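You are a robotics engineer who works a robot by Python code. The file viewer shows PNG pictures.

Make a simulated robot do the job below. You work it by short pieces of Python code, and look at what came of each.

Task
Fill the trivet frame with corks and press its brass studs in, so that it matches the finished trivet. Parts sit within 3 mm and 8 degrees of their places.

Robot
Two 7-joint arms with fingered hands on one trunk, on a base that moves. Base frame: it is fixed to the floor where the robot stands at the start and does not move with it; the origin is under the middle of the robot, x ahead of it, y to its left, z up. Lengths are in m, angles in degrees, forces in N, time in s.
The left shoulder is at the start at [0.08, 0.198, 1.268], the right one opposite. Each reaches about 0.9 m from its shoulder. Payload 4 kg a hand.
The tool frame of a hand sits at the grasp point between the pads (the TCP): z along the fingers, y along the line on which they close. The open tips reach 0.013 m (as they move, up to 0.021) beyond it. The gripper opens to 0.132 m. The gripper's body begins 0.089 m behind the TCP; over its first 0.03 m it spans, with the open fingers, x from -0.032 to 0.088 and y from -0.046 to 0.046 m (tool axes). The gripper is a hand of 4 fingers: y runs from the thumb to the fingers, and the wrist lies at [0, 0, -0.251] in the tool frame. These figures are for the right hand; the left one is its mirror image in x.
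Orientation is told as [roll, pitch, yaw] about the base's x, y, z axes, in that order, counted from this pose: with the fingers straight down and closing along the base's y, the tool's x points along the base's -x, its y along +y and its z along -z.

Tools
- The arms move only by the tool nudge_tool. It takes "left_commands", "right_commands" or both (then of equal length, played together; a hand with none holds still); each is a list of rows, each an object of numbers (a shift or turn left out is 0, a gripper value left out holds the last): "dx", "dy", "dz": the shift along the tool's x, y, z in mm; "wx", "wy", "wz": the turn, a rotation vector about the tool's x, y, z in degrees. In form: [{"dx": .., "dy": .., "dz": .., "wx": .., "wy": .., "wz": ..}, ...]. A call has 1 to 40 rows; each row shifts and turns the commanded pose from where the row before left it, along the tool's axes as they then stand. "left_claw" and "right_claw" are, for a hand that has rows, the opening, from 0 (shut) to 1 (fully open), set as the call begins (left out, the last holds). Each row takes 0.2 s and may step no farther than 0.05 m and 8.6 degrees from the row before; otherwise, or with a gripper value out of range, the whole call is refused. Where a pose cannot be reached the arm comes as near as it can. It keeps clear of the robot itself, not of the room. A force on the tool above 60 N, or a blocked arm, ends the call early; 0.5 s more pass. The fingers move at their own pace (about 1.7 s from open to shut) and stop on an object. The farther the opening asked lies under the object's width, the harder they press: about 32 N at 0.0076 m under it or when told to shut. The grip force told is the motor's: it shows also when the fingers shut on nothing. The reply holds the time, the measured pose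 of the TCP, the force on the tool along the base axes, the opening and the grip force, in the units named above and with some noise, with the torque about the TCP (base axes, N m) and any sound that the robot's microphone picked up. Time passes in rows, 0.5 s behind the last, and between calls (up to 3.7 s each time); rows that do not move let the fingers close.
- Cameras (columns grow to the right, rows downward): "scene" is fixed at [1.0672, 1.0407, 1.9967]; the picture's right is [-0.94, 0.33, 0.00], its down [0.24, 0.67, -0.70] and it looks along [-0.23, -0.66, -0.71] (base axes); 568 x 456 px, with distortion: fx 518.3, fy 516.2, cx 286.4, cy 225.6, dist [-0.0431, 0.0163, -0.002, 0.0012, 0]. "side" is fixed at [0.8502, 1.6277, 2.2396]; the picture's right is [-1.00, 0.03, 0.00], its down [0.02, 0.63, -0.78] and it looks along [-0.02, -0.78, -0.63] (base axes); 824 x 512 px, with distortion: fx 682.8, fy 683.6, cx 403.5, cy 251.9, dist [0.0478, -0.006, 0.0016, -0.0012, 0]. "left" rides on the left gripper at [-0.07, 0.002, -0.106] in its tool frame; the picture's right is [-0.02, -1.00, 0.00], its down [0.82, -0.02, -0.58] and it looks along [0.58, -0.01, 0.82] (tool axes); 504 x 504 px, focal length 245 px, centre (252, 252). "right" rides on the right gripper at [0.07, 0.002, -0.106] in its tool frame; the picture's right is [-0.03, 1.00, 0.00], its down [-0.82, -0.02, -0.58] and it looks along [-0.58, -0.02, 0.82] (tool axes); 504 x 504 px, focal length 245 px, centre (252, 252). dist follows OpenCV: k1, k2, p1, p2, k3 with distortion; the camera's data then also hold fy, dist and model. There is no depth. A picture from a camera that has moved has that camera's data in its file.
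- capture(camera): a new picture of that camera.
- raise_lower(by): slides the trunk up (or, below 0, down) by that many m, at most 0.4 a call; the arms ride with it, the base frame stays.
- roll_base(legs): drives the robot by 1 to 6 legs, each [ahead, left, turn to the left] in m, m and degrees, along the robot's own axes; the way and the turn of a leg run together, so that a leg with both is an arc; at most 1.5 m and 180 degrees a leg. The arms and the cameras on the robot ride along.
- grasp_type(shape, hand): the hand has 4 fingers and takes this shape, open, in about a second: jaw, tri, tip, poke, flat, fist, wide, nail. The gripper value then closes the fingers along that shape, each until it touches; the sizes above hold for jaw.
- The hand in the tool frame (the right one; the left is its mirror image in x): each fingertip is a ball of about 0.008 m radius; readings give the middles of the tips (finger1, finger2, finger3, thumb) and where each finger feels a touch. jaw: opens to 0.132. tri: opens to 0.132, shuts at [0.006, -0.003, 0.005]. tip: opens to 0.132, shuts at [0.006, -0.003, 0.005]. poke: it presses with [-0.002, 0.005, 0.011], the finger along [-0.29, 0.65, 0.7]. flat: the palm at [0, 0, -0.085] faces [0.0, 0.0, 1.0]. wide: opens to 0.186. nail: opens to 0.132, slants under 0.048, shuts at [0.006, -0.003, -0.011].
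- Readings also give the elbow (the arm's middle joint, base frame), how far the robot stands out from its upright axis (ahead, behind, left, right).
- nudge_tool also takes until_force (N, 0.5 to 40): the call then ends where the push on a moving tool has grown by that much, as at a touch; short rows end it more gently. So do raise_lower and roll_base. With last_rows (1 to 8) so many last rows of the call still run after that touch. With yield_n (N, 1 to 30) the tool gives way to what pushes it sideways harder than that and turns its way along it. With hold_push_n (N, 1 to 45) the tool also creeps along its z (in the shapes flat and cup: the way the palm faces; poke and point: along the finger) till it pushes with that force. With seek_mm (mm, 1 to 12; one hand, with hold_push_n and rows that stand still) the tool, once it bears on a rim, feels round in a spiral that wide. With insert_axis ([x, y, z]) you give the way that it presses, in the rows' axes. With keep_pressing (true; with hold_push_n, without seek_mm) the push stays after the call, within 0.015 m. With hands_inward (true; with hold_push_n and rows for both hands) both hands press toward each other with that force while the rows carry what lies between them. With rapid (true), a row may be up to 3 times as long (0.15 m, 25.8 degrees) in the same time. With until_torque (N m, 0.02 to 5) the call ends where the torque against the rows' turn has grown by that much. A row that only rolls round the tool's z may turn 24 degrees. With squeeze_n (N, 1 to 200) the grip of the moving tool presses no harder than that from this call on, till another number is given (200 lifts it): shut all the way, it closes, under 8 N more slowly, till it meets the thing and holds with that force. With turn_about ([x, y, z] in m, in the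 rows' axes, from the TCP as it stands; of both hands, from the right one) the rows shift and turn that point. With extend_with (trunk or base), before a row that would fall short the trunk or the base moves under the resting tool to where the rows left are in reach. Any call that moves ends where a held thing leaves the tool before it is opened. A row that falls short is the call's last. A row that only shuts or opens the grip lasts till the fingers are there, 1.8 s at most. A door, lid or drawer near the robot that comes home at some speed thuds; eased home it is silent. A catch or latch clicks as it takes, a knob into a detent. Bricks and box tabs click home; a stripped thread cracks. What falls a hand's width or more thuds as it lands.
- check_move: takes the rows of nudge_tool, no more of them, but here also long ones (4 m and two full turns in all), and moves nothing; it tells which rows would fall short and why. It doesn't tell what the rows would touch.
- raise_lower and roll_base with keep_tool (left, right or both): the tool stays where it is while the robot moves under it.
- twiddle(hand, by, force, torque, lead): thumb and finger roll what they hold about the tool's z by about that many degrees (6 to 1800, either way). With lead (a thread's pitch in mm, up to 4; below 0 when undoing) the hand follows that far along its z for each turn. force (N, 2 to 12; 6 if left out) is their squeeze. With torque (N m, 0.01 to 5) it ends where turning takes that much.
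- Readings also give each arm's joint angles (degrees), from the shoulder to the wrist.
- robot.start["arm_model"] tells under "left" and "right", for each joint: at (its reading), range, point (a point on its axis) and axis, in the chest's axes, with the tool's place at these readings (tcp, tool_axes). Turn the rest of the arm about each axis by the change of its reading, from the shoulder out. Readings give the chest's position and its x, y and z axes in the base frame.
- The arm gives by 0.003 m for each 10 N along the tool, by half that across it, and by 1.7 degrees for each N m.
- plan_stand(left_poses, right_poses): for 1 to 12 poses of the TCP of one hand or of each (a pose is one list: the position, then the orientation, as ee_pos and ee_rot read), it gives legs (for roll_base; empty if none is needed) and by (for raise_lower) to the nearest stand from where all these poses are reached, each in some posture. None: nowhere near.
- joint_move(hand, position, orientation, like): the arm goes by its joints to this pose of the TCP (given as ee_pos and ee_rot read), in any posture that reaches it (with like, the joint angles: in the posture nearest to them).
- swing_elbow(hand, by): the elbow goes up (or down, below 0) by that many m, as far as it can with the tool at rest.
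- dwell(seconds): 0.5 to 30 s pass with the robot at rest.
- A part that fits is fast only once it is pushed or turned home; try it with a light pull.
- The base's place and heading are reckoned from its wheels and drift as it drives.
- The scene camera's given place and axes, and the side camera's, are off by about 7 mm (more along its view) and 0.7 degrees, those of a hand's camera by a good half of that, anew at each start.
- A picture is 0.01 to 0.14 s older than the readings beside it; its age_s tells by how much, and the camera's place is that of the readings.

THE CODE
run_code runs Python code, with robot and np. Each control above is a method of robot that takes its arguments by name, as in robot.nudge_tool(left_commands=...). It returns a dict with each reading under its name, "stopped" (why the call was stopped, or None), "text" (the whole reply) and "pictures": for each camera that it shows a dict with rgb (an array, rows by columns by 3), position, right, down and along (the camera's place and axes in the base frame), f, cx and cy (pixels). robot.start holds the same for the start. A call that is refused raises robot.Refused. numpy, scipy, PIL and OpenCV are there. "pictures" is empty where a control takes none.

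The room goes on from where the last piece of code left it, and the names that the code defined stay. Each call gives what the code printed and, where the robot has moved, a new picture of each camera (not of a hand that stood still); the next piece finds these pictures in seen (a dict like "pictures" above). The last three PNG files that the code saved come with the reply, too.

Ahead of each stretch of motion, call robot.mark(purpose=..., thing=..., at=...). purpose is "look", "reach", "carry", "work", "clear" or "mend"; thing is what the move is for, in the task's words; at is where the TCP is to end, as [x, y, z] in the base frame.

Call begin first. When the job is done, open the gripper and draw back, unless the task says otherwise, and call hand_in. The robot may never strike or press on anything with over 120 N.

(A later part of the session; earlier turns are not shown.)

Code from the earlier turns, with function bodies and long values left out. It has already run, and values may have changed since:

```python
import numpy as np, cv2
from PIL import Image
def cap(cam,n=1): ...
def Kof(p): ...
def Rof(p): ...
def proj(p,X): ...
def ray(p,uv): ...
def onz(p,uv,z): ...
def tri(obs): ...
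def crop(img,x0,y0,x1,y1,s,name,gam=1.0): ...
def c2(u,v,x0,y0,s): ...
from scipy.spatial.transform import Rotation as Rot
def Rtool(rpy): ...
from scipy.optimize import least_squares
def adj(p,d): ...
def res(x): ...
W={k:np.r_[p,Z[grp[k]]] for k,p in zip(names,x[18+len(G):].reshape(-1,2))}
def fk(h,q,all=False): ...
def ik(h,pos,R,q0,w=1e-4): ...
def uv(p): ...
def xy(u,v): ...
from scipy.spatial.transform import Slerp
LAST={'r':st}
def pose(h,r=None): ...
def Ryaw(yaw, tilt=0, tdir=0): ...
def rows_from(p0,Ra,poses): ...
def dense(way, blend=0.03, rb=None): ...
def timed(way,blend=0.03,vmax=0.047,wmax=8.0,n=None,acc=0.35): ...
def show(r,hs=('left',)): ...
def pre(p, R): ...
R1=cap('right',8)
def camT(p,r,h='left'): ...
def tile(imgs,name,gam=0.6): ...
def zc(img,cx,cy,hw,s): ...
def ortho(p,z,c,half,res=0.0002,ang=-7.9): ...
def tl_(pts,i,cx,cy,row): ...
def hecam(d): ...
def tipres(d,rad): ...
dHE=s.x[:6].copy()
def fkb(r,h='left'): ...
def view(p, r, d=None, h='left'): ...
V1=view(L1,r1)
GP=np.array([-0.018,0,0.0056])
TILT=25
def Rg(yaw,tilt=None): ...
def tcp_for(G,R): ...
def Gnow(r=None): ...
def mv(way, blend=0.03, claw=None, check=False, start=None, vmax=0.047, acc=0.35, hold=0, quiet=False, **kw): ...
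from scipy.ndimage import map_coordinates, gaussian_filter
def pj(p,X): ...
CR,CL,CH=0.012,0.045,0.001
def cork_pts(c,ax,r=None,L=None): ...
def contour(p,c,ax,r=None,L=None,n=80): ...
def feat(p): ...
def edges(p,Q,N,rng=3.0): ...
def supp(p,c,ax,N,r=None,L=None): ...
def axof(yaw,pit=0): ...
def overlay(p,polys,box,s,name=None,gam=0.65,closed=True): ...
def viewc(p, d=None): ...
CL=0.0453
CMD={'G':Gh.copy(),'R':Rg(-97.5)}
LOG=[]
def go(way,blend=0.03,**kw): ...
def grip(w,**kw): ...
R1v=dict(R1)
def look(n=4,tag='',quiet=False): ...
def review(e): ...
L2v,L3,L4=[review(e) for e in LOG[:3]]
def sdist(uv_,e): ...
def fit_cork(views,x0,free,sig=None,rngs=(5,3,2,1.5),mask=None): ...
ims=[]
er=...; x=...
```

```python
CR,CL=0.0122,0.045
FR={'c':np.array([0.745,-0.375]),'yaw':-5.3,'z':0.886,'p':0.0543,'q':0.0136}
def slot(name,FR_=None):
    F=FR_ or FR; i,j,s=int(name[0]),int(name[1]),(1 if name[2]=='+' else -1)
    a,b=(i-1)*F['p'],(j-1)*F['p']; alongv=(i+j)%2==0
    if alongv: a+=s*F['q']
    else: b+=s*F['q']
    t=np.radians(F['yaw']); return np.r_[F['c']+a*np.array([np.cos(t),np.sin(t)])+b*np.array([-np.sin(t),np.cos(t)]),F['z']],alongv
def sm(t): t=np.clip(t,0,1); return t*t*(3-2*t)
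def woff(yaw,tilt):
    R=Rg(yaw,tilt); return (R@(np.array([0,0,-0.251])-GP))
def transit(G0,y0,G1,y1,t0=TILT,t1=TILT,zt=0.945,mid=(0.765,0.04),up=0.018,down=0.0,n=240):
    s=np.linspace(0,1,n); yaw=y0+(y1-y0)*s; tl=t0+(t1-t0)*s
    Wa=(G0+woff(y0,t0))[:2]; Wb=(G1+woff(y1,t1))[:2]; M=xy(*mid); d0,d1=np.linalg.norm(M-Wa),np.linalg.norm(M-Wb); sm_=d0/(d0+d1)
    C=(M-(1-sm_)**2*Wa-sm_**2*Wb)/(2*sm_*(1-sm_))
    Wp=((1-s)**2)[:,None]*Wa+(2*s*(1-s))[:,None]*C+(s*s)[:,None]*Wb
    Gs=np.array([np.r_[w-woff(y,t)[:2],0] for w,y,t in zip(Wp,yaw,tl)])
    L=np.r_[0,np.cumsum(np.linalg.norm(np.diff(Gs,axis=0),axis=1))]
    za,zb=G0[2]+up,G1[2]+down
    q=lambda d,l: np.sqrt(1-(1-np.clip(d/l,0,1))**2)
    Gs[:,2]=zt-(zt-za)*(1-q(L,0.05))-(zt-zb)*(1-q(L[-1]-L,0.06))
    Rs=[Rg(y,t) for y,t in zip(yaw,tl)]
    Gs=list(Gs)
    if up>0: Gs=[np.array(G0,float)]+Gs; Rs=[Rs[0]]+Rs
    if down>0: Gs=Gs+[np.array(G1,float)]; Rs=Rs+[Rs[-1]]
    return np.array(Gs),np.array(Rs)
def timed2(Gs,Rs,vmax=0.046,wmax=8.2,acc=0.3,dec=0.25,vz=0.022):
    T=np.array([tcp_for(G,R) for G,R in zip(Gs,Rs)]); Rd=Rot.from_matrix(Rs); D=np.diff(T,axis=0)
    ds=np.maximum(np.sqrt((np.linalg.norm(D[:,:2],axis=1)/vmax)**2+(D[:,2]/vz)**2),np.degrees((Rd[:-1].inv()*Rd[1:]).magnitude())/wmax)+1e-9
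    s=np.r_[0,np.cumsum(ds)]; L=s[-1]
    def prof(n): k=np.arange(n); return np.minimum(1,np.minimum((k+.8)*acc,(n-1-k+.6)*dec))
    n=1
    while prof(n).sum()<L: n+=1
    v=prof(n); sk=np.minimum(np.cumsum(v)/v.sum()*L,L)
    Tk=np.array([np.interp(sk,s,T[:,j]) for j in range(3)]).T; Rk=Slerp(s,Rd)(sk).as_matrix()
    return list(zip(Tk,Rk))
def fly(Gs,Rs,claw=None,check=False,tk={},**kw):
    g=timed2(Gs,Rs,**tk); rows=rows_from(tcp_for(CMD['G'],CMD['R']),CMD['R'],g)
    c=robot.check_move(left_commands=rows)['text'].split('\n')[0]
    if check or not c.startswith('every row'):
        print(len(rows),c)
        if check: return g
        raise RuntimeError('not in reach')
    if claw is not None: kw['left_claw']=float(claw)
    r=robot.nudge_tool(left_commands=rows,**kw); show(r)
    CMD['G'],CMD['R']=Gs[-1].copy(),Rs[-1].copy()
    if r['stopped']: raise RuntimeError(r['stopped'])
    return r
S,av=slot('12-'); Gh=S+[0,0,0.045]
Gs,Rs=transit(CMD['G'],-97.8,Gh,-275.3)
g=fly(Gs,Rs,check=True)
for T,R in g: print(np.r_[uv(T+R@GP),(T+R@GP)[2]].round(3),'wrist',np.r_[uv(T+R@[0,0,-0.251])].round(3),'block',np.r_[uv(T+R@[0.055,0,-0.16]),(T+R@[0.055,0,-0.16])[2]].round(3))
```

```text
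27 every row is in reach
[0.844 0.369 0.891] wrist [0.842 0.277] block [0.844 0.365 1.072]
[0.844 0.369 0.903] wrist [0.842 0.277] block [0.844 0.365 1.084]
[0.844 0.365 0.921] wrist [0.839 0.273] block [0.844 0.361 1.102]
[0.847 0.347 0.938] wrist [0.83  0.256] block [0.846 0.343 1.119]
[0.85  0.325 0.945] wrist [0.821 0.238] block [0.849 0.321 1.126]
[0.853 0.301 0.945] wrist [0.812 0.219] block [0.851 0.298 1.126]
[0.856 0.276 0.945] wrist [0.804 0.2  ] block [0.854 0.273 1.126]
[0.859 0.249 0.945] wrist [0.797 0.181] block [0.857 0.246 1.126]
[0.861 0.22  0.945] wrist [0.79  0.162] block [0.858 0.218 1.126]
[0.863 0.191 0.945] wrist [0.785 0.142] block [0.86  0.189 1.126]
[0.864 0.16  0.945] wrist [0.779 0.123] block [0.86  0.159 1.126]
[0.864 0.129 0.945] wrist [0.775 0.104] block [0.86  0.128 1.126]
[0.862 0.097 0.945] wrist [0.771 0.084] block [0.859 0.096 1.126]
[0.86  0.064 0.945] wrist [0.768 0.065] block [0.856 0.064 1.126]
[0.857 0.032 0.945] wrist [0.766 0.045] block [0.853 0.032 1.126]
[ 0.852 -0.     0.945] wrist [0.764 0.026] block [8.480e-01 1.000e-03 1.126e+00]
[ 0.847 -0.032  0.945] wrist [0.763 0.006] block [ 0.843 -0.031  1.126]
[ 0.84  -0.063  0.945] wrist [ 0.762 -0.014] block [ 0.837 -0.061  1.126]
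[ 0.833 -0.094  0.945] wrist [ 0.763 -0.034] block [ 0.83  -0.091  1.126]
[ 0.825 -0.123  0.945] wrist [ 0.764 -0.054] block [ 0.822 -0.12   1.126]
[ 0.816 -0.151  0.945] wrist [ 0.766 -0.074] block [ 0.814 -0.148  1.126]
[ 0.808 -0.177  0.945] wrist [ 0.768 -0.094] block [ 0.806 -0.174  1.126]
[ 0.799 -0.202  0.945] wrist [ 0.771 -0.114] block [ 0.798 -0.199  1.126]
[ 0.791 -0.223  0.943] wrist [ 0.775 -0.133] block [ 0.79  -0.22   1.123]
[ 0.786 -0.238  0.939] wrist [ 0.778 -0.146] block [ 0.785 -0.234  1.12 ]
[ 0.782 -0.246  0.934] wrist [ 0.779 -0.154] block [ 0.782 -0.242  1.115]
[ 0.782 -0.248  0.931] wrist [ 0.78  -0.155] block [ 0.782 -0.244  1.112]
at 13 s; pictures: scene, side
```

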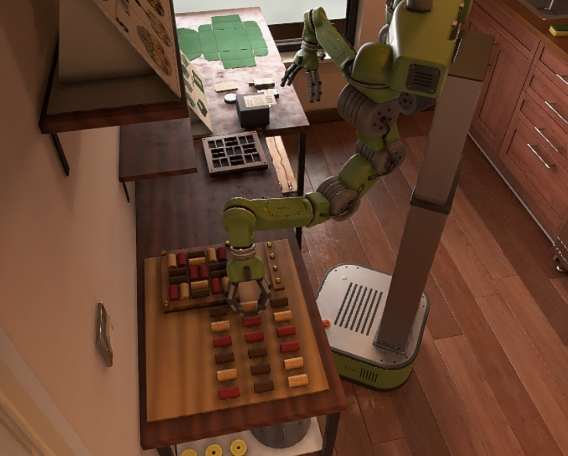

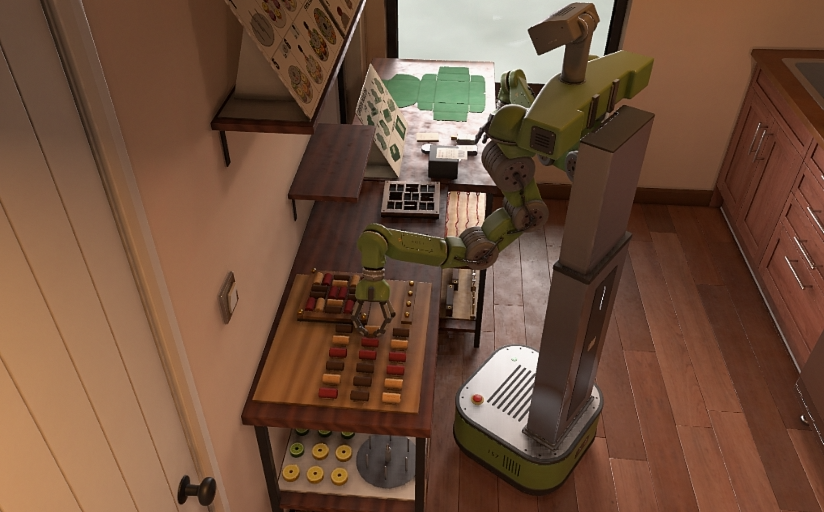

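```python
robot.mark(purpose='carry',thing='tan cork',at=[float(v) for v in tcp_for(S+[0,0,0.007],Rs[-1])])
r=fly(Gs,Rs); print(r['left_fingertips'],r.get('left_touch'))
L5=look(6,'hover 12-')
crop(L5['f32'],0,0,504,330,2,'a.png',0.7)
R5=cap('right',4); crop(R5['f32'],150,220,390,400,4,'b.png',0.7)
```

```text
t 19.0 stopped None
left [0.7461, -0.3497, 0.9438] [-0.1, 25.0, 84.9] F [-1.1, -0.7, -0.7] w 0.04 g 0.2 q [-13.8, -4.8, 52.9, 69.9, 57.4, -121.0, -83.6]
[[-0.0178, 0.0303, 0.0051], [0.018, 0.0268, 0.0047], [0.0184, -0.0268, 0.0048], [-0.0181, -0.0288, 0.0056]] [[-0.0188, 0.0239, 0.0052], None, None, [-0.0179, -0.0222, 0.0058]]
hover 12- G [ 0.7473 -0.3358  0.9311] read-cmd [-1.4 -1.3  0.1] [-0.01 -0.09  0.24]
at 19 s; pictures: scene, left, side, a.png, b.png
```

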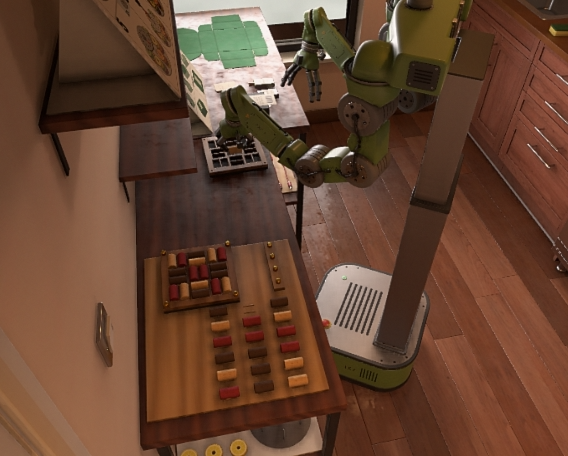

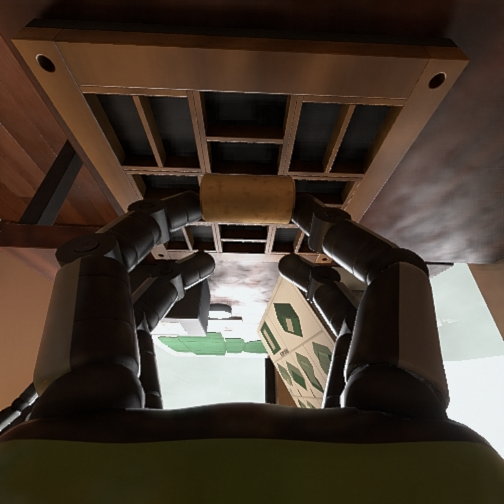

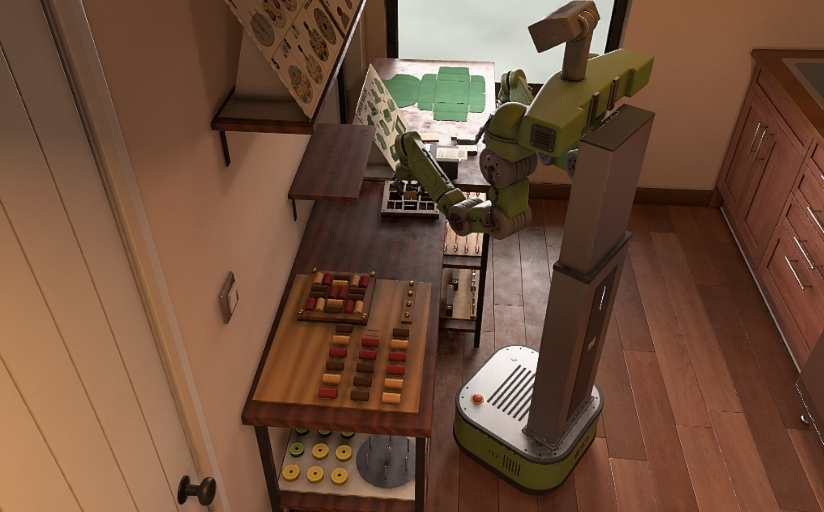

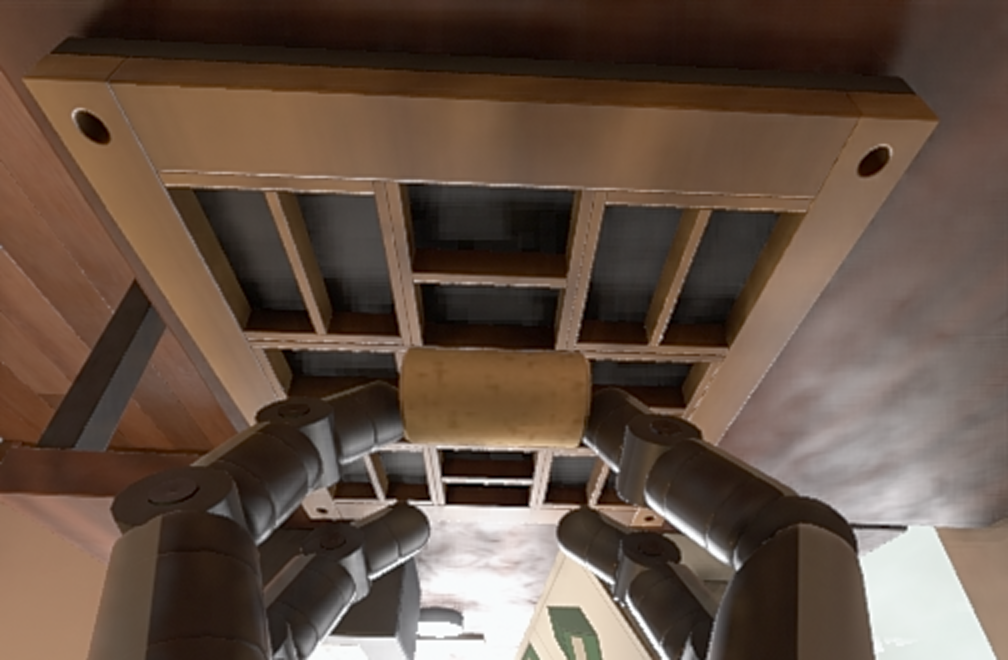

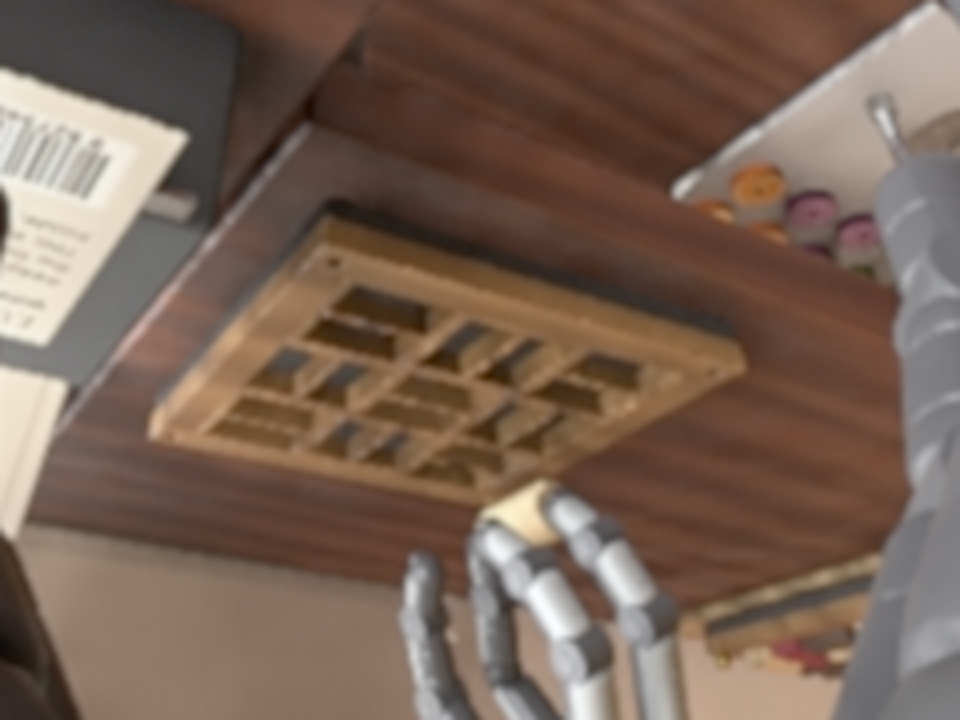

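```python
o=ortho(L5,0.886,FR['c'],0.11,res=0.0002,ang=FR['yaw'])
tile([o],'a.png',0.55)
```

```text
at 19 s; pictures: a.png
```

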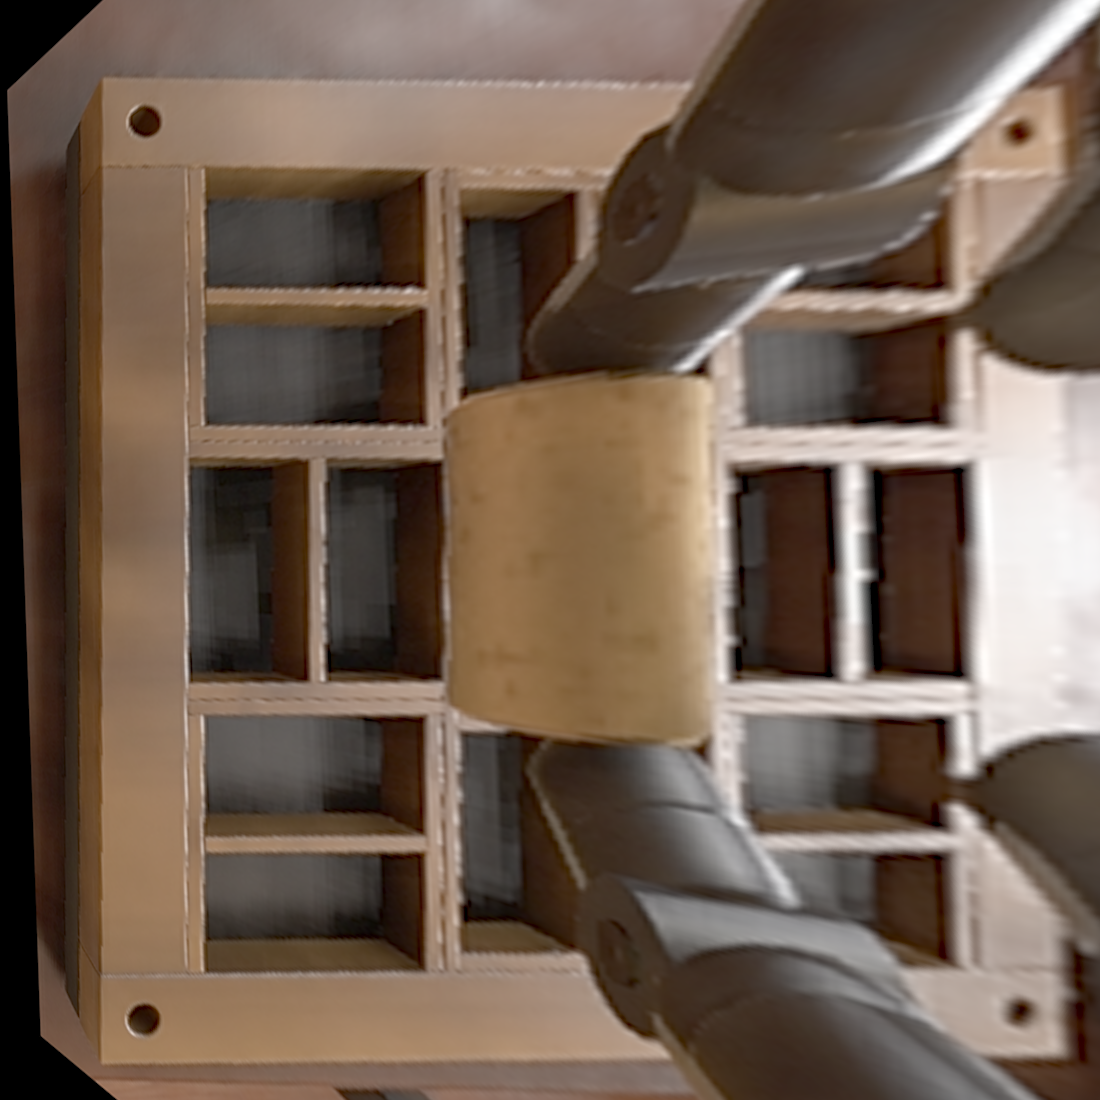

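```python
NAMES=[f'{i}{j}{s}' for i in range(3) for j in range(3) for s in '-+']
SH=dict(p=0.0546,q=0.01365,L=0.0445,W=0.0242,O=0.0985,H=0.090,rh=0.0032)
def slot_ab(name,S):
    i,j,s=int(name[0]),int(name[1]),(1 if name[2]=='+' else -1); a,b=(i-1)*S['p'],(j-1)*S['p']
    if (i+j)%2==0: return a+s*S['q'],b,S['W']/2,S['L']/2
    return a,b+s*S['q'],S['L']/2,S['W']/2
def frame_samples(S,names):
    # points (a,b) on the top and normals that point from the wood into the dark
    P_=[];N=[];T=[]
    for nm in names:
        a,b,ha,hb=slot_ab(nm,S); na,nb=(3,6) if int(nm[0])%2==int(nm[1])%2 else (6,3)
        for s in(-1,1):
            for t in np.linspace(-.75,.75,nb): P_.append((a+s*ha,b+t*hb));N.append((-s,0));T.append(0)
            for t in np.linspace(-.75,.75,na): P_.append((a+t*ha,b+s*hb));N.append((0,-s));T.append(0)
    for sa in(-1,1):
        for sb in(-1,1):
            for t in np.linspace(0,2*np.pi,10,endpoint=False):
                P_.append((sa*S['H']+S['rh']*np.cos(t),sb*S['H']+S['rh']*np.sin(t)));N.append((-np.cos(t),-np.sin(t)));T.append(1)
    for s in(-1,1):
        for t in np.linspace(-.95,.95,14):
            P_.append((s*S['O'],t*S['O']));N.append((s,0));T.append(2); P_.append((t*S['O'],s*S['O']));N.append((0,s));T.append(2)
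    return np.array(P_),np.array(N,float),np.array(T)
def fworld(F,ab,h=0.):
    R=Rot.from_euler('xyz',[F[4],F[5],F[3]],degrees=True).as_matrix(); ab=np.atleast_2d(ab)
    return np.c_[ab,np.full(len(ab),h)]@R.T+F[:3]
def handmask(p,r,held=True,grow=3):
    # image mask of the fingers, palm and held cork
    m=np.zeros((504,504),np.uint8); c=hecam(dHE); tips=np.array(r['left_fingertips'])
    def ball(X,rad):
        a=Rot.random(60,random_state=1).apply([rad,0,0]); return pj(c,np.array(X)+a)
    for T in tips:
        s=np.sign(T[1]); xx=np.sign(T[0])*0.018; y=abs(T[1])
        K1=[xx,s*(y+0.0105+(0.036-y)*0.35),-0.017]; K2=[xx,s*(0.051+(y-0.036)*0.3),-0.05]; K3=[xx,s*0.033,-0.088]
        for A,ra,B,rb in ((T,0.0085,K1,0.012),(K1,0.012,K2,0.0145),(K2,0.0145,K3,0.0145)):
            cv2.fillConvexPoly(m,cv2.convexHull(np.clip(np.vstack([ball(A,ra),ball(B,rb)]),-2000,2000).astype(np.int32)),1)
    m[395:]=1
    if held is not None and held is not False:
        ct=GP+[-0.003,0,0.005] if held is True else held
        cv2.fillConvexPoly(m,cv2.convexHull(pj(c,cork_pts(ct,[0,1,0])).astype(np.int32)),1)
    return cv2.dilate(m,np.ones((2*grow+1,2*grow+1),np.uint8))
def frame_edges(p,F,S,names,mask,rng,use=(0,1,2),dmax=0.23):
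    ab,nn,T=frame_samples(S,names); X=fworld(F,ab); Q=pj(p,X)
    Tn=pj(p,fworld(F,ab+0.0005*nn[:,::-1]*[1,-1]))-Q; N=Tn[:,::-1]*[1,-1]; N/=np.linalg.norm(N,axis=1,keepdims=True)
    N*=np.sign(((pj(p,fworld(F,ab+0.0005*nn))-Q)*N).sum(1))[:,None]
    ok=(Q.min(1)>6)&(Q.max(1)<497)&np.isin(T,use)&(np.linalg.norm(X-p['position'],axis=1)<dmax)&((X-p['position'])@p['along']>0.02)
    qi=np.clip(Q.round().astype(int),0,503); ok&=mask[qi[:,1],qi[:,0]]==0
    if 'gray' not in p: p['gray']=np.sqrt(np.clip(p['f32'],0,255).mean(2)/255.)
    t=np.arange(-rng-.75,rng+.76,0.25); Xs=Q[:,None]+N[:,None]*t[None,:,None]
    v=map_coordinates(p['gray'],[Xs[...,1],Xs[...,0]],order=1,mode='nearest'); g=v[:,:-6]-v[:,6:]; tt=t[3:-3]
    g=np.where((T==2)[:,None],np.abs(g),g)
    i=np.clip((g*np.exp(-0.5*(tt/rng)**2)).argmax(1),2,len(tt)-3); k=np.arange(len(Q))
    w=np.stack([g[k,i+j] for j in range(-2,3)],1); w=w-w.min(1,keepdims=True)+1e-9
    off=(w*np.stack([tt[i+j] for j in range(-2,3)],1)).sum(1)/w.sum(1)
    ok&=g[k,i]>0.015
    return ok,Q+N*off[:,None],N,np.minimum(g[k,i]/0.08,1)
def fit_frame(p,F0,S0,names,mask,freeF=(0,1,2,3),freeS=(),rngs=(6,4,2.5,1.5),sig=None,use=(0,1,2),dmax=0.23):
    F=np.array(F0,float);S=dict(S0); sc=np.array([1e-3]*3+[1]*3); freeF=list(freeF); Fi=F.copy()
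    for rng in rngs:
        ok,e,N,w=frame_edges(p,F,S,names,mask,rng,use,dmax)
        def un(d):
            F2=F.copy(); F2[freeF]+=d[:len(freeF)]*sc[freeF]; S2=dict(S)
            for k,v in zip(freeS,d[len(freeF):]): S2[k]+=v*1e-3
            return F2,S2
        def f(d):
            F2,S2=un(d); Q=pj(p,fworld(F2,frame_samples(S2,names)[0])); out=(w*((Q-e)*N).sum(1))[ok]
            return out if sig is None else np.r_[out,((F2-Fi)/sc)[freeF]/np.array(sig)]
        s=least_squares(f,np.zeros(len(freeF)+len(freeS)),loss='soft_l1',f_scale=0.3,max_nfev=20); F,S=un(s.x)
    return F,S,np.median(np.abs(s.fun)),ok.sum()
def frame_polys(p,F,S,names=NAMES):
    out=[]
    for nm in names:
        a,b,ha,hb=slot_ab(nm,S); out.append(pj(p,fworld(F,[(a-ha,b-hb),(a+ha,b-hb),(a+ha,b+hb),(a-ha,b+hb)])))
    t=np.linspace(0,2*np.pi,20)
    for sa in(-1,1):
        for sb in(-1,1): out.append(pj(p,fworld(F,np.c_[sa*S['H']+S['rh']*np.cos(t),sb*S['H']+S['rh']*np.sin(t)])))
    O=S['O']; out.append(pj(p,fworld(F,[(-O,-O),(O,-O),(O,O),(-O,O)])))
    return out
t=np.radians(-5.3); c0=FR['c']+(-0.0040)*np.array([np.cos(t),np.sin(t)])+(-0.0086)*np.array([-np.sin(t),np.cos(t)])
M5=handmask(L5,LOG[-1]['r'])
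F5,S5,er,n=fit_frame(L5,[*c0,0.886,-5.3,0,0],SH,NAMES,M5,freeF=(0,1,3),rngs=(4,3,2))
print(F5.round(4),er,n)
F5,S5,er,n=fit_frame(L5,F5,SH,NAMES,M5,freeF=range(6),freeS=('p','q','L','W','O','rh'),rngs=(3,2,1.5,1.5))
print(F5.round(4),{k:round(v*1000,2) for k,v in S5.items()},er,n)
cs,_=cv2.findContours(M5,cv2.RETR_EXTERNAL,cv2.CHAIN_APPROX_NONE)
overlay(L5,frame_polys(L5,F5,S5)+[(c[:,0],(255,0,255)) for c in cs],(0,10,480,290),3,'a.png',gam=0.55);
x,er=fit_cork([L5],[*(L5['G']-[0,0,0.0055]),84.5,CR,CL,0],[0,1,2,3],rngs=(4,2,1.5,1.5)); print(x.round(4),er,((x[:3]-L5['G'])*1000).round(1))
```

```text
[ 0.7401 -0.3828  0.886  -5.3131  0.      0.    ] 0.39781777061929174 177
[ 0.74   -0.3836  0.8842 -5.4156  0.9116  0.1108] {'p': np.float64(55.12), 'q': np.float64(13.76), 'L': np.float64(45.13), 'W': np.float64(24.3), 'O': np.float64(98.67), 'H': 90.0, 'rh': np.float64(3.19)} 0.18464498484546643 176
[ 7.48000e-01 -3.31200e-01  9.29600e-01  8.45233e+01  1.22000e-02
  4.50000e-02  0.00000e+00] 0.21378110800301386 [ 0.6  4.6 -1.5]
at 19 s; pictures: a.png
```

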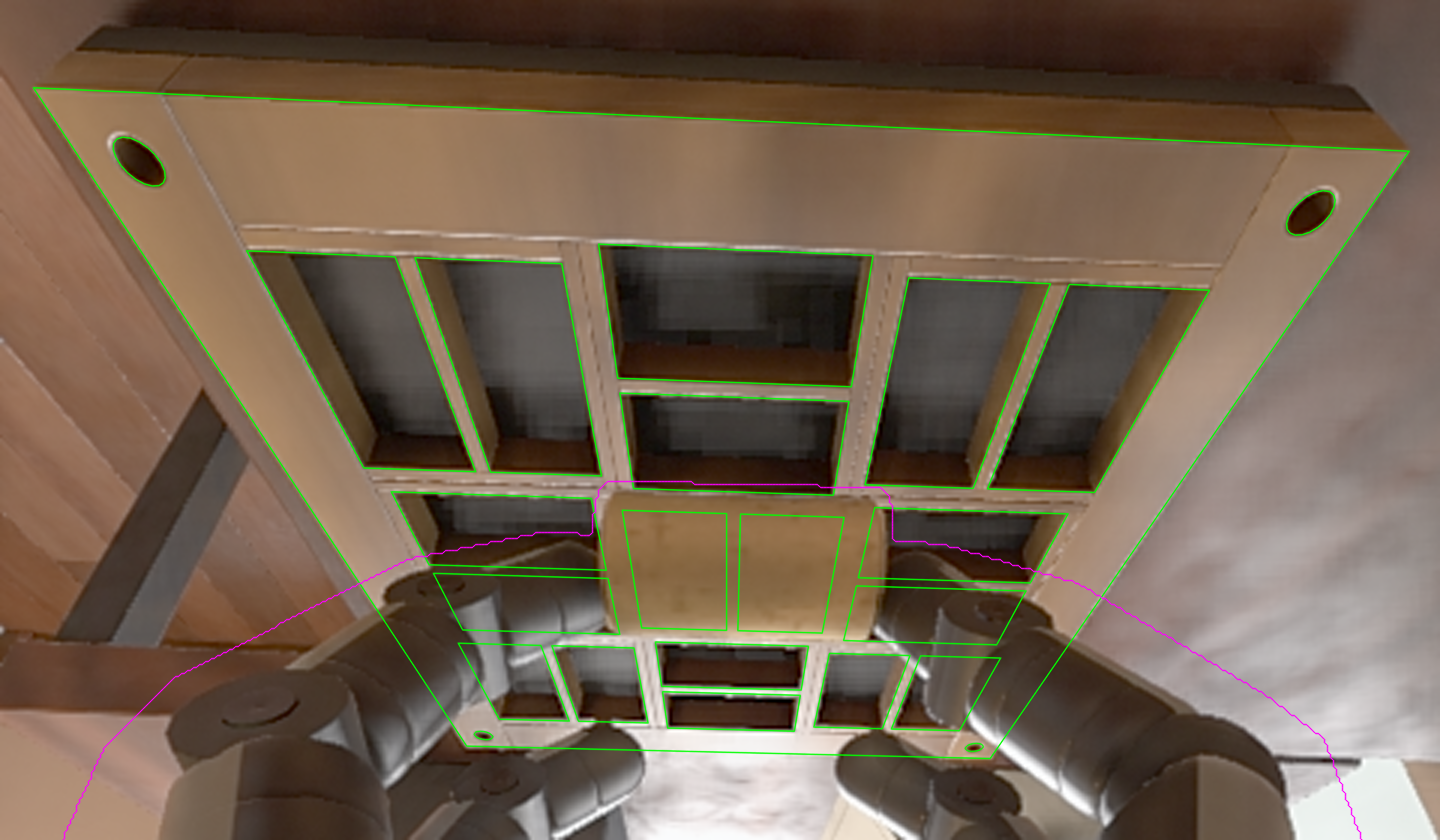

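```python
def camfor(e,d,dr=np.zeros(3),dp=np.zeros(3)):
    c=hecam(d); pt,Rt=pose('left',e['r']); Rt=Rot.from_rotvec(dr).as_matrix()@Rt; R=Rof(c)@Rt.T
    return dict(position=pt+dp+Rt@c['position'],right=R[0],down=R[1],along=R[2],f=245.1,cx=251.5,cy=251.5)
E5=LOG[-1]
ok5,e5,N5,w5=frame_edges(L5,F5,S5,NAMES,M5,1.5,dmax=0.3)
ck=[]
for e,ks in ((LOG[0],['A1','B1','C1','B2','B3']),(LOG[1],['A1','B1','C1','B2','B3'])):
    for k in ks:
        p=e['p']; x,er=fit_cork([p],[W[k][0]-0.0088,W[k][1]+0.002,0.879,-8.2,CR,CL,0],[0,1,2,3],sig=[5,5,2,3],rngs=(4,2,1.5,1.5))
        Q,N=contour(p,x[:3],axof(x[3])); ee,g=edges(p,Q,N,1.5); m=handmask(p,e['r'],held=None,grow=0); qi=Q.round().astype(int); okk=(m[qi[:,1],qi[:,0]]==0)&(g>0.04)
        if okk.sum()>25: ck.append((e,k,ee[okk])); print(e['tag'],k,x.round(4),round(er,2),okk.sum())
def grid(k,g):
    a=-('ABC'.index(k[0])-1)*g[4]; b=(int(k[1])-1)*g[5]; t=np.radians(g[3])
    return np.array([g[0]+a*np.cos(t)-b*np.sin(t),g[1]+a*np.sin(t)+b*np.cos(t),g[2]])
keys=('p','q','L','W','O','rh','H')
def unp(x):
    d=np.r_[x[:3]*1e-3,np.radians(x[3:6])]; F=np.r_[F5[:3]+x[7:10]*1e-3,F5[3]+x[10],0,0]; S={k:S5[k]+v*1e-3 for k,v in zip(keys,x[11:18])}
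    g=np.array([0.8777,0.272,0.879,-8.2,0.081,0.046])+x[18:24]*[1e-3,1e-3,1e-3,1,1e-3,1e-3]
    return d,0.008+x[6]*1e-3,F,S,g,0.012+x[24]*1e-3,0.045+x[25]*1e-3
def f(x):
    d,rad,F,S,g,r_,L_=unp(x); out=[tipres(d,rad)/0.0005,x[:3]/4,x[3:6]/0.45,[x[6]/0.3,(S['H']-0.0908)/0.0007],x[26:35]/0.12,x[35:38]/0.3]
    c=camfor(E5,d,np.radians(x[26:29])); out.append((w5*((pj(c,fworld(F,frame_samples(S,NAMES)[0]))-e5)*N5).sum(1))[ok5]/0.4)
    for e,k,ee in ck:
        i=0 if e is LOG[0] else 1; c=camfor(e,d,np.radians(x[29+3*i:32+3*i]),x[35:38]*1e-3*i)
        out.append(sdist(pj(c,cork_pts(grid(k,g),axof(g[3]),r_,L_)),ee)/0.8)
    return np.concatenate(out)
def njac(f,h=0.02):
    def j(x):
        f0=f(x); return np.array([(f(x+h*np.eye(len(x))[i])-f0)/h for i in range(len(x))]).T
    return j
x0=np.zeros(38); x0[:3]=dHE[:3]*1000; x0[3:6]=np.degrees(dHE[3:])
s=least_squares(f,x0,jac=njac(f),loss='soft_l1',max_nfev=25); d,rad,F,S,g,r_,L_=unp(s.x)
print(s.cost,'HE',s.x[:6].round(2),'rad',rad,'\nF',F.round(4),{k:round(v*1000,2) for k,v in S.items()},'\ngrid',g.round(4),r_,L_,s.x[26:].round(2))
print((tipres(d,rad)*1000).round(2))
```

```text
hover B1 A1 [ 0.9587  0.2601  0.8789 -8.1154  0.0122  0.045   0.    ] 0.17 76
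hover B1 B1 [ 0.878   0.2716  0.8789 -8.2173  0.0122  0.045   0.    ] 0.17 77
hover B1 C1 [ 0.7977  0.2834  0.8782 -8.2261  0.0122  0.045   0.    ] 0.17 70
hover B1 B2 [ 0.8847  0.3171  0.8791 -8.0687  0.0122  0.045   0.    ] 0.3 80
hover B1 B3 [ 0.8914  0.3631  0.878  -8.2194  0.0122  0.045   0.    ] 0.16 80
at B1 A1 [ 0.9596  0.2624  0.8786 -9.2233  0.0122  0.045   0.    ] 0.48 58
at B1 B1 [ 0.8773  0.2718  0.8792 -7.9698  0.0122  0.045   0.    ] 0.19 79
at B1 C1 [ 0.7972  0.2831  0.879  -8.0621  0.0122  0.045   0.    ] 0.18 62
at B1 B2 [ 0.8841  0.3172  0.8791 -8.1447  0.0122  0.045   0.    ] 0.16 80
at B1 B3 [ 0.8921  0.3761  0.8742 -8.1137  0.0122  0.045   0.    ] 0.99 80
290.02805007804903 HE [-2.68  1.62 -2.56  0.37  0.22 -0.6 ] rad 0.007783777792699549 
F [ 0.7399 -0.386   0.8835 -5.2147  0.      0.    ] {'p': np.float64(55.63), 'q': np.float64(13.9), 'L': np.float64(45.46), 'W': np.float64(24.42), 'O': np.float64(99.54), 'rh': np.float64(3.21), 'H': np.float64(90.8)} 
grid [ 0.8778  0.2707  0.8806 -7.9165  0.0797  0.046 ] 0.011890636626395367 0.04420842777407559 [-0.09  0.11  0.    0.08  0.07  0.17 -0.11  0.07 -0.17  0.46  0.3   0.02]
[ 0.46  0.32 -0.   -0.26 -0.44 -0.31  0.07 -0.14 -0.45 -0.38 -0.32 -0.09
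 -0.07 -0.32 -0.58 -0.3  -0.04  0.13  0.23 -0.01 -0.33 -0.32 -0.11  0.23
  0.    0.24  0.35  0.29  0.22  0.05 -0.46 -0.35  0.03  0.15  0.23  0.73
 -0.51 -0.73 -0.11  0.07 -0.01  0.61  0.13  0.29  0.35  0.33  0.2   0.06]
at 19 s; pictures: none, as the robot has not moved
```

```python
ck=[c for c in ck if not (c[0] is LOG[1] and c[1] in('A1','B3'))]
s=least_squares(f,s.x,jac=njac(f),loss='soft_l1',max_nfev=25); d,rad,F,S,g,r_,L_=unp(s.x); XCAL=s.x.copy()
print(s.cost,'HE',s.x[:6].round(2),'rad',rad,'\nF',F.round(4),{k:round(v*1000,2) for k,v in S.items()},'\ngrid',g.round(4),r_,L_,s.x[26:].round(2))
dHE=d.copy(); CR,CL=r_,L_; GRID=g.copy(); SH=dict(S); FF=F.copy()
for e in LOG: review(e)
L5=LOG[-1]['p']
F5,_,er,n=fit_frame(L5,FF,SH,NAMES,M5,freeF=range(6),rngs=(2,1.5)); print(F5.round(4),er,n)
ims=[]
for e in LOG[1:]:
    p=e['p']; yaw=np.degrees(np.arctan2(p['Rt'][1,1],p['Rt'][0,1]))
    x,er=fit_cork([p],[*(p['G']-[0,0,0.005]),yaw,CR,CL,0],[0,1,2,3],rngs=(4,2,1.5,1.5))
    print(e['tag'],x.round(4),round(er,2),'tool',((p['Rt'].T@(x[:3]-p['G']))*1000).round(1),'dyaw',round(x[3]-yaw,2))
    Q,N=contour(p,x[:3],axof(x[3])); ee,g_=edges(p,Q,N,1.5); ims.append(overlay(p,[Q,(ee,(255,0,255))],(188,165,308,232),7,gam=0.5))
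Image.fromarray(np.vstack(ims)).save('a.png')
```

```text
129.46286758954557 HE [-2.57  1.54 -2.63  0.34  0.17 -0.58] rad 0.007782296485137218 
F [ 0.7399 -0.386   0.8835 -5.241   0.      0.    ] {'p': np.float64(55.63), 'q': np.float64(13.9), 'L': np.float64(45.46), 'W': np.float64(24.42), 'O': np.float64(99.54), 'rh': np.float64(3.21), 'H': np.float64(90.8)} 
grid [ 0.8777  0.2705  0.8808 -8.1042  0.0796  0.0457] 0.011965032841448101 0.0441180782075437 [-0.14  0.11  0.   -0.04  0.11  0.03  0.01  0.08 -0.03  0.46  0.47  0.05]
[ 0.74   -0.3858  0.8834 -5.2307  0.1665 -0.1136] 0.19526785634144472 174
at B1 [ 0.8773  0.2703  0.8806 -8.0695  0.012   0.0441  0.    ] 0.18 tool [-4.3 -0.   2.8] dyaw -0.58
gripped B1 [ 0.8769  0.269   0.882  -7.6407  0.012   0.0441  0.    ] 0.17 tool [-4.6 -0.   0.5] dyaw -0.16
hover 12- [ 7.473000e-01 -3.318000e-01  9.282000e-01  1.752443e+02  1.200000e-02
  4.410000e-02  0.000000e+00] 0.33 tool [-4.8  0.4  0.9] dyaw 0.3
at 19 s; pictures: a.png
```

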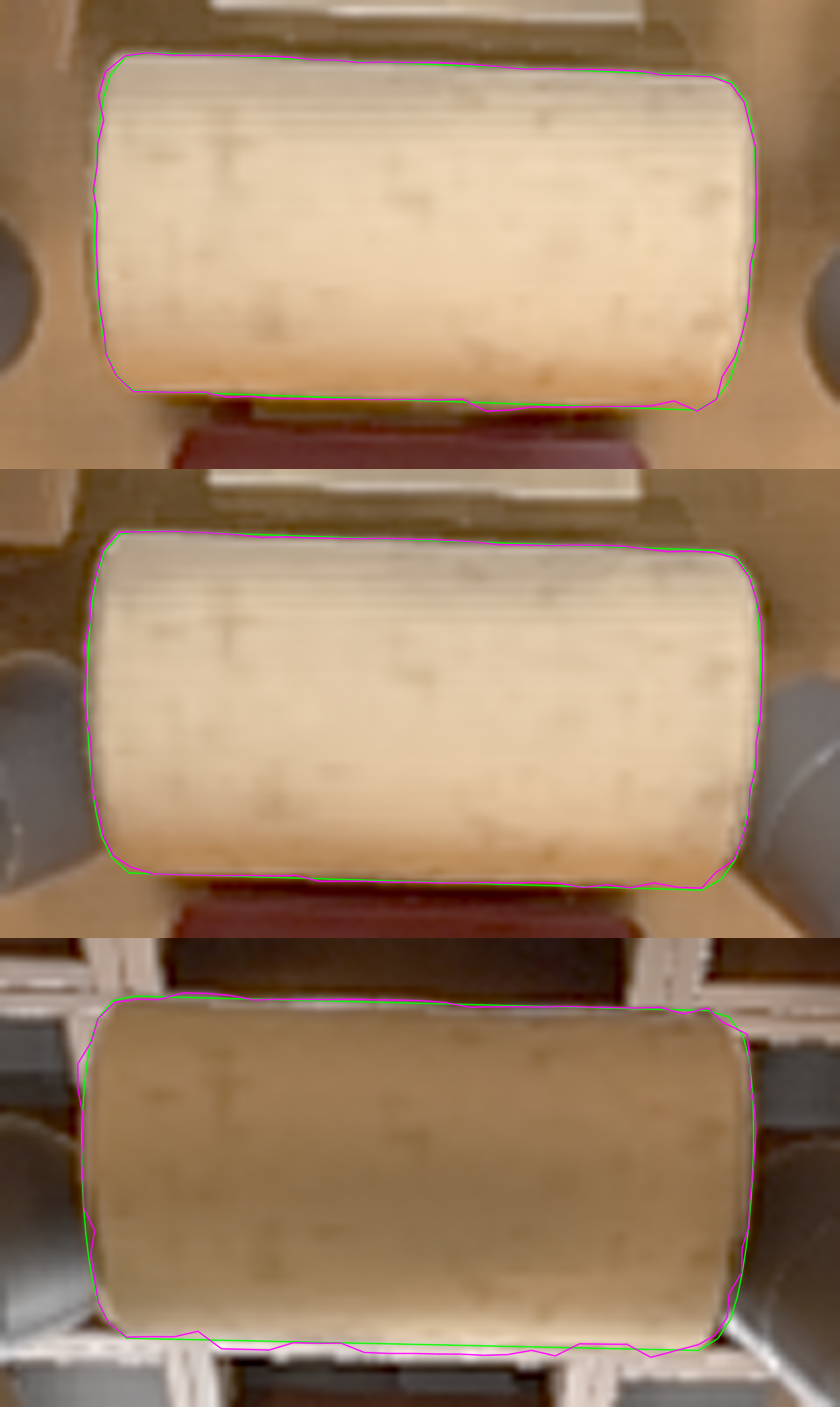

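```python
def slotw(name,F): a,b,ha,hb=slot_ab(name,SH); return fworld(F,[(a,b)])[0]
def held(p,prior=None):
    yaw=np.degrees(np.arctan2(p['Rt'][1,1],p['Rt'][0,1])); c0=p['G']+p['Rt']@(np.array([-0.0048,0,0.001]) if prior is None else prior)
    x,er=fit_cork([p],[*c0,yaw,CR,CL,0],[0,1,2,3],sig=[3,3,3,2],rngs=(4,2,1.5,1.5)); return x,er,p['Rt'].T@(x[:3]-p['G'])
def wrap90(a): return (a+45)%90-45
xc,er,ct=held(L5); Sw=slotw('12-',F5); print(xc[:4].round(4),Sw.round(4))
dyaw=wrap90(F5[3]-xc[3]); dG=Sw+[0,0,0.0145]-xc[:3]; print(dG*1000,dyaw)
YAW=-275.3+dyaw
go([(CMD['G']+dG,Rg(YAW))],vmax=0.015)
L6=look(6,'pre 12-'); M6=handmask(L6,LAST['r'],held=GP+ct)
F6,_,er,n=fit_frame(L6,F5,SH,NAMES,M6,freeF=range(6),rngs=(4,2,1.5)); print(F6.round(4),er,n)
xc,er,ct6=held(L6,ct); Sw=slotw('12-',F6); print(xc[:4].round(4),Sw.round(4),'cork-slot',((xc[:3]-Sw)*1000).round(1),wrap90(F6[3]-xc[3]),ct6*1000)
overlay(L6,frame_polys(L6,F6,SH)+[(contour(L6,xc[:3],axof(xc[3]))[0],(255,0,255))],(120,90,380,270),4,'a.png',gam=0.55);
```

```text
[  0.7473  -0.3318   0.9283 175.2052] [ 0.7438 -0.3443  0.8835]
[ -3.52537448 -12.49832084 -30.28029694] -0.43582774173177086
t 20.8 stopped None
left [0.7422, -0.3596, 0.914] [0.0, 25.1, 84.5] F [-0.1, 0.5, -0.1] w 0.04 g 0.5 q [-14.8, -2.9, 47.9, 68.6, 53.5, -114.6, -87.9]
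pre 12- G [ 0.7435 -0.3457  0.9013] read-cmd [-1.7  1.2  0.6] [-0.1   0.01  0.24]
[ 0.7387 -0.3848  0.8844 -5.2319 -0.0621 -0.1122] 0.29221914888384826 188
[  0.7433  -0.3426   0.8979 174.3555] [ 0.7425 -0.3432  0.8844] cork-slot [ 0.7  0.6 13.5] 0.4125340040092169 [-4.23594051  0.56474693  1.774065  ]
at 21 s; pictures: scene, left, side, a.png
```

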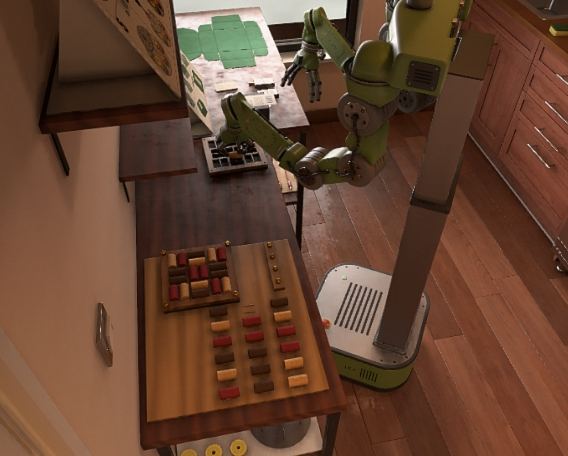

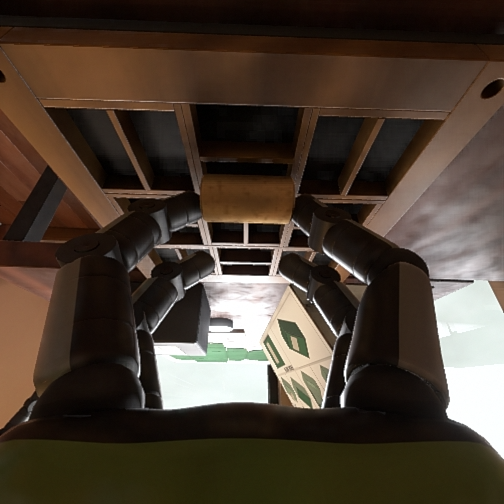

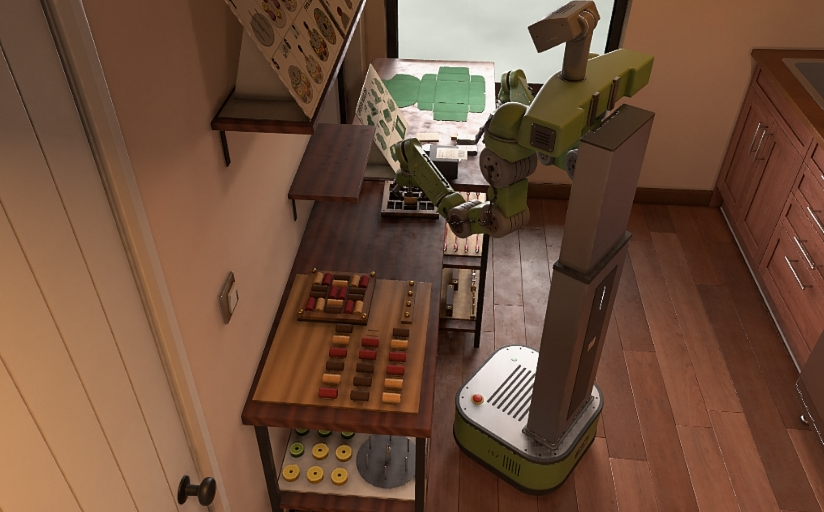

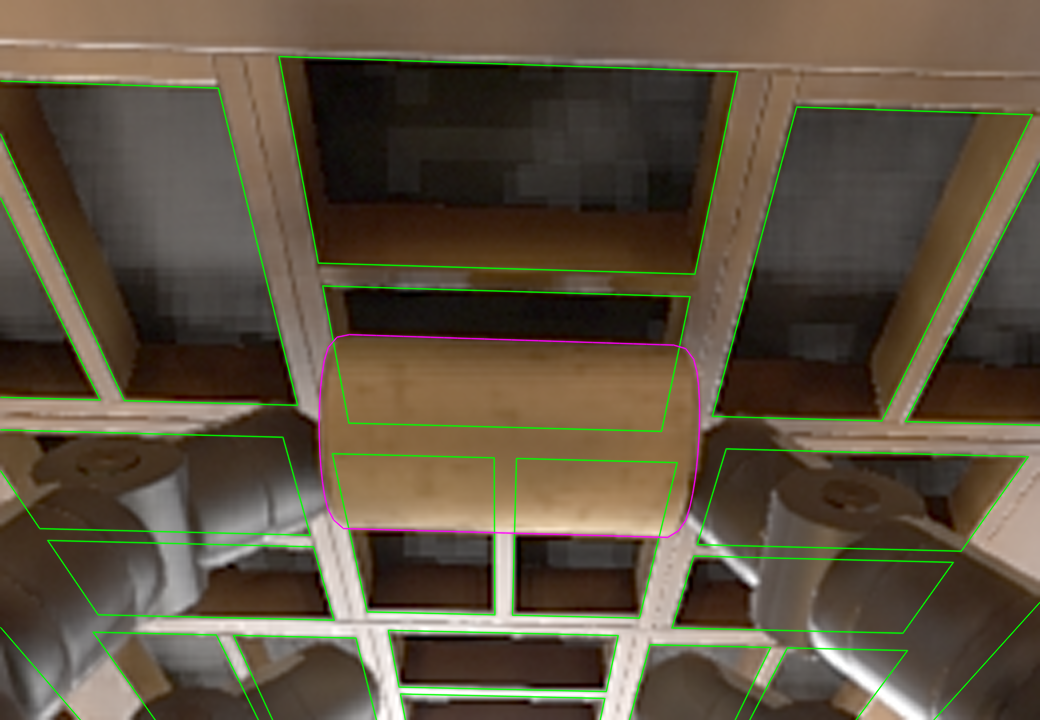

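```python
def step(dlist,R=None,**kw):
    # short straight rows, shifts in the base frame (m)
    poses=[];G=CMD['G'].copy(); R=CMD['R'] if R is None else R
    for d_ in dlist: G=G+np.array(d_,float); poses.append((tcp_for(G,R),R))
    rows=rows_from(tcp_for(CMD['G'],CMD['R']),CMD['R'],poses); g0=Gnow()
    r=robot.nudge_tool(left_commands=rows,**kw); show(r)
    if r['stopped']: CMD['G']=CMD['G']+(Gnow()-g0)
    else: CMD['G']=G
    CMD['R']=R
    return r
YAW+=0.2
r=step([(-0.0007,-0.0006,-0.001),(0,0,-0.002),(0,0,-0.002),(0,0,-0.002),(0,0,-0.0015)],R=Rg(YAW),until_force=3); print(r['left_fingertips'],r.get('left_touch'))
L7=look(6,'in 12-'); M7=handmask(L7,LAST['r'],held=GP+ct)
F7,_,er,n=fit_frame(L7,F6,SH,NAMES,M7,freeF=range(6),rngs=(4,2,1.5)); print(F7.round(4),er,n)
xc,er,ct7=held(L7,ct); Sw=slotw('12-',F7); print(xc[:4].round(4),Sw.round(4),'cork-slot',((xc[:3]-Sw)*1000).round(1),wrap90(F7[3]-xc[3]),ct7*1000)
overlay(L7,frame_polys(L7,F7,SH,['12-']),(150,120,350,260),5,'a.png',gam=0.55);
```

```text
t 22.9 stopped None
left [0.7416, -0.3609, 0.9041] [-0.1, 24.8, 84.5] F [1.5, -0.1, 0.8] w 0.0401 g 0.3 q [-15.2, -2.8, 46.8, 68.5, 52.4, -112.9, -88.7]
[[-0.0182, 0.0289, 0.0049], [0.018, 0.0268, 0.0047], [0.0184, -0.0268, 0.0048], [-0.0181, -0.0288, 0.0056]] [[-0.0184, 0.0217, 0.0053], None, None, [-0.0186, -0.0233, 0.0061]]
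in 12- G [ 0.743  -0.347   0.8915] read-cmd [-1.6  0.6 -0.8] [ 0.19 -0.11  0.08]
[ 0.7401 -0.3844  0.8826 -5.1659  0.2224 -0.2054] 0.2850078972560868 160
[  0.7433  -0.3432   0.8888 174.4322] [ 0.7438 -0.3428  0.8828] cork-slot [-0.5 -0.4  6. ] 0.4019314272452448 [-4.56471021 -0.03275819  0.83611436]
at 23 s; pictures: scene, left, side, a.png
```

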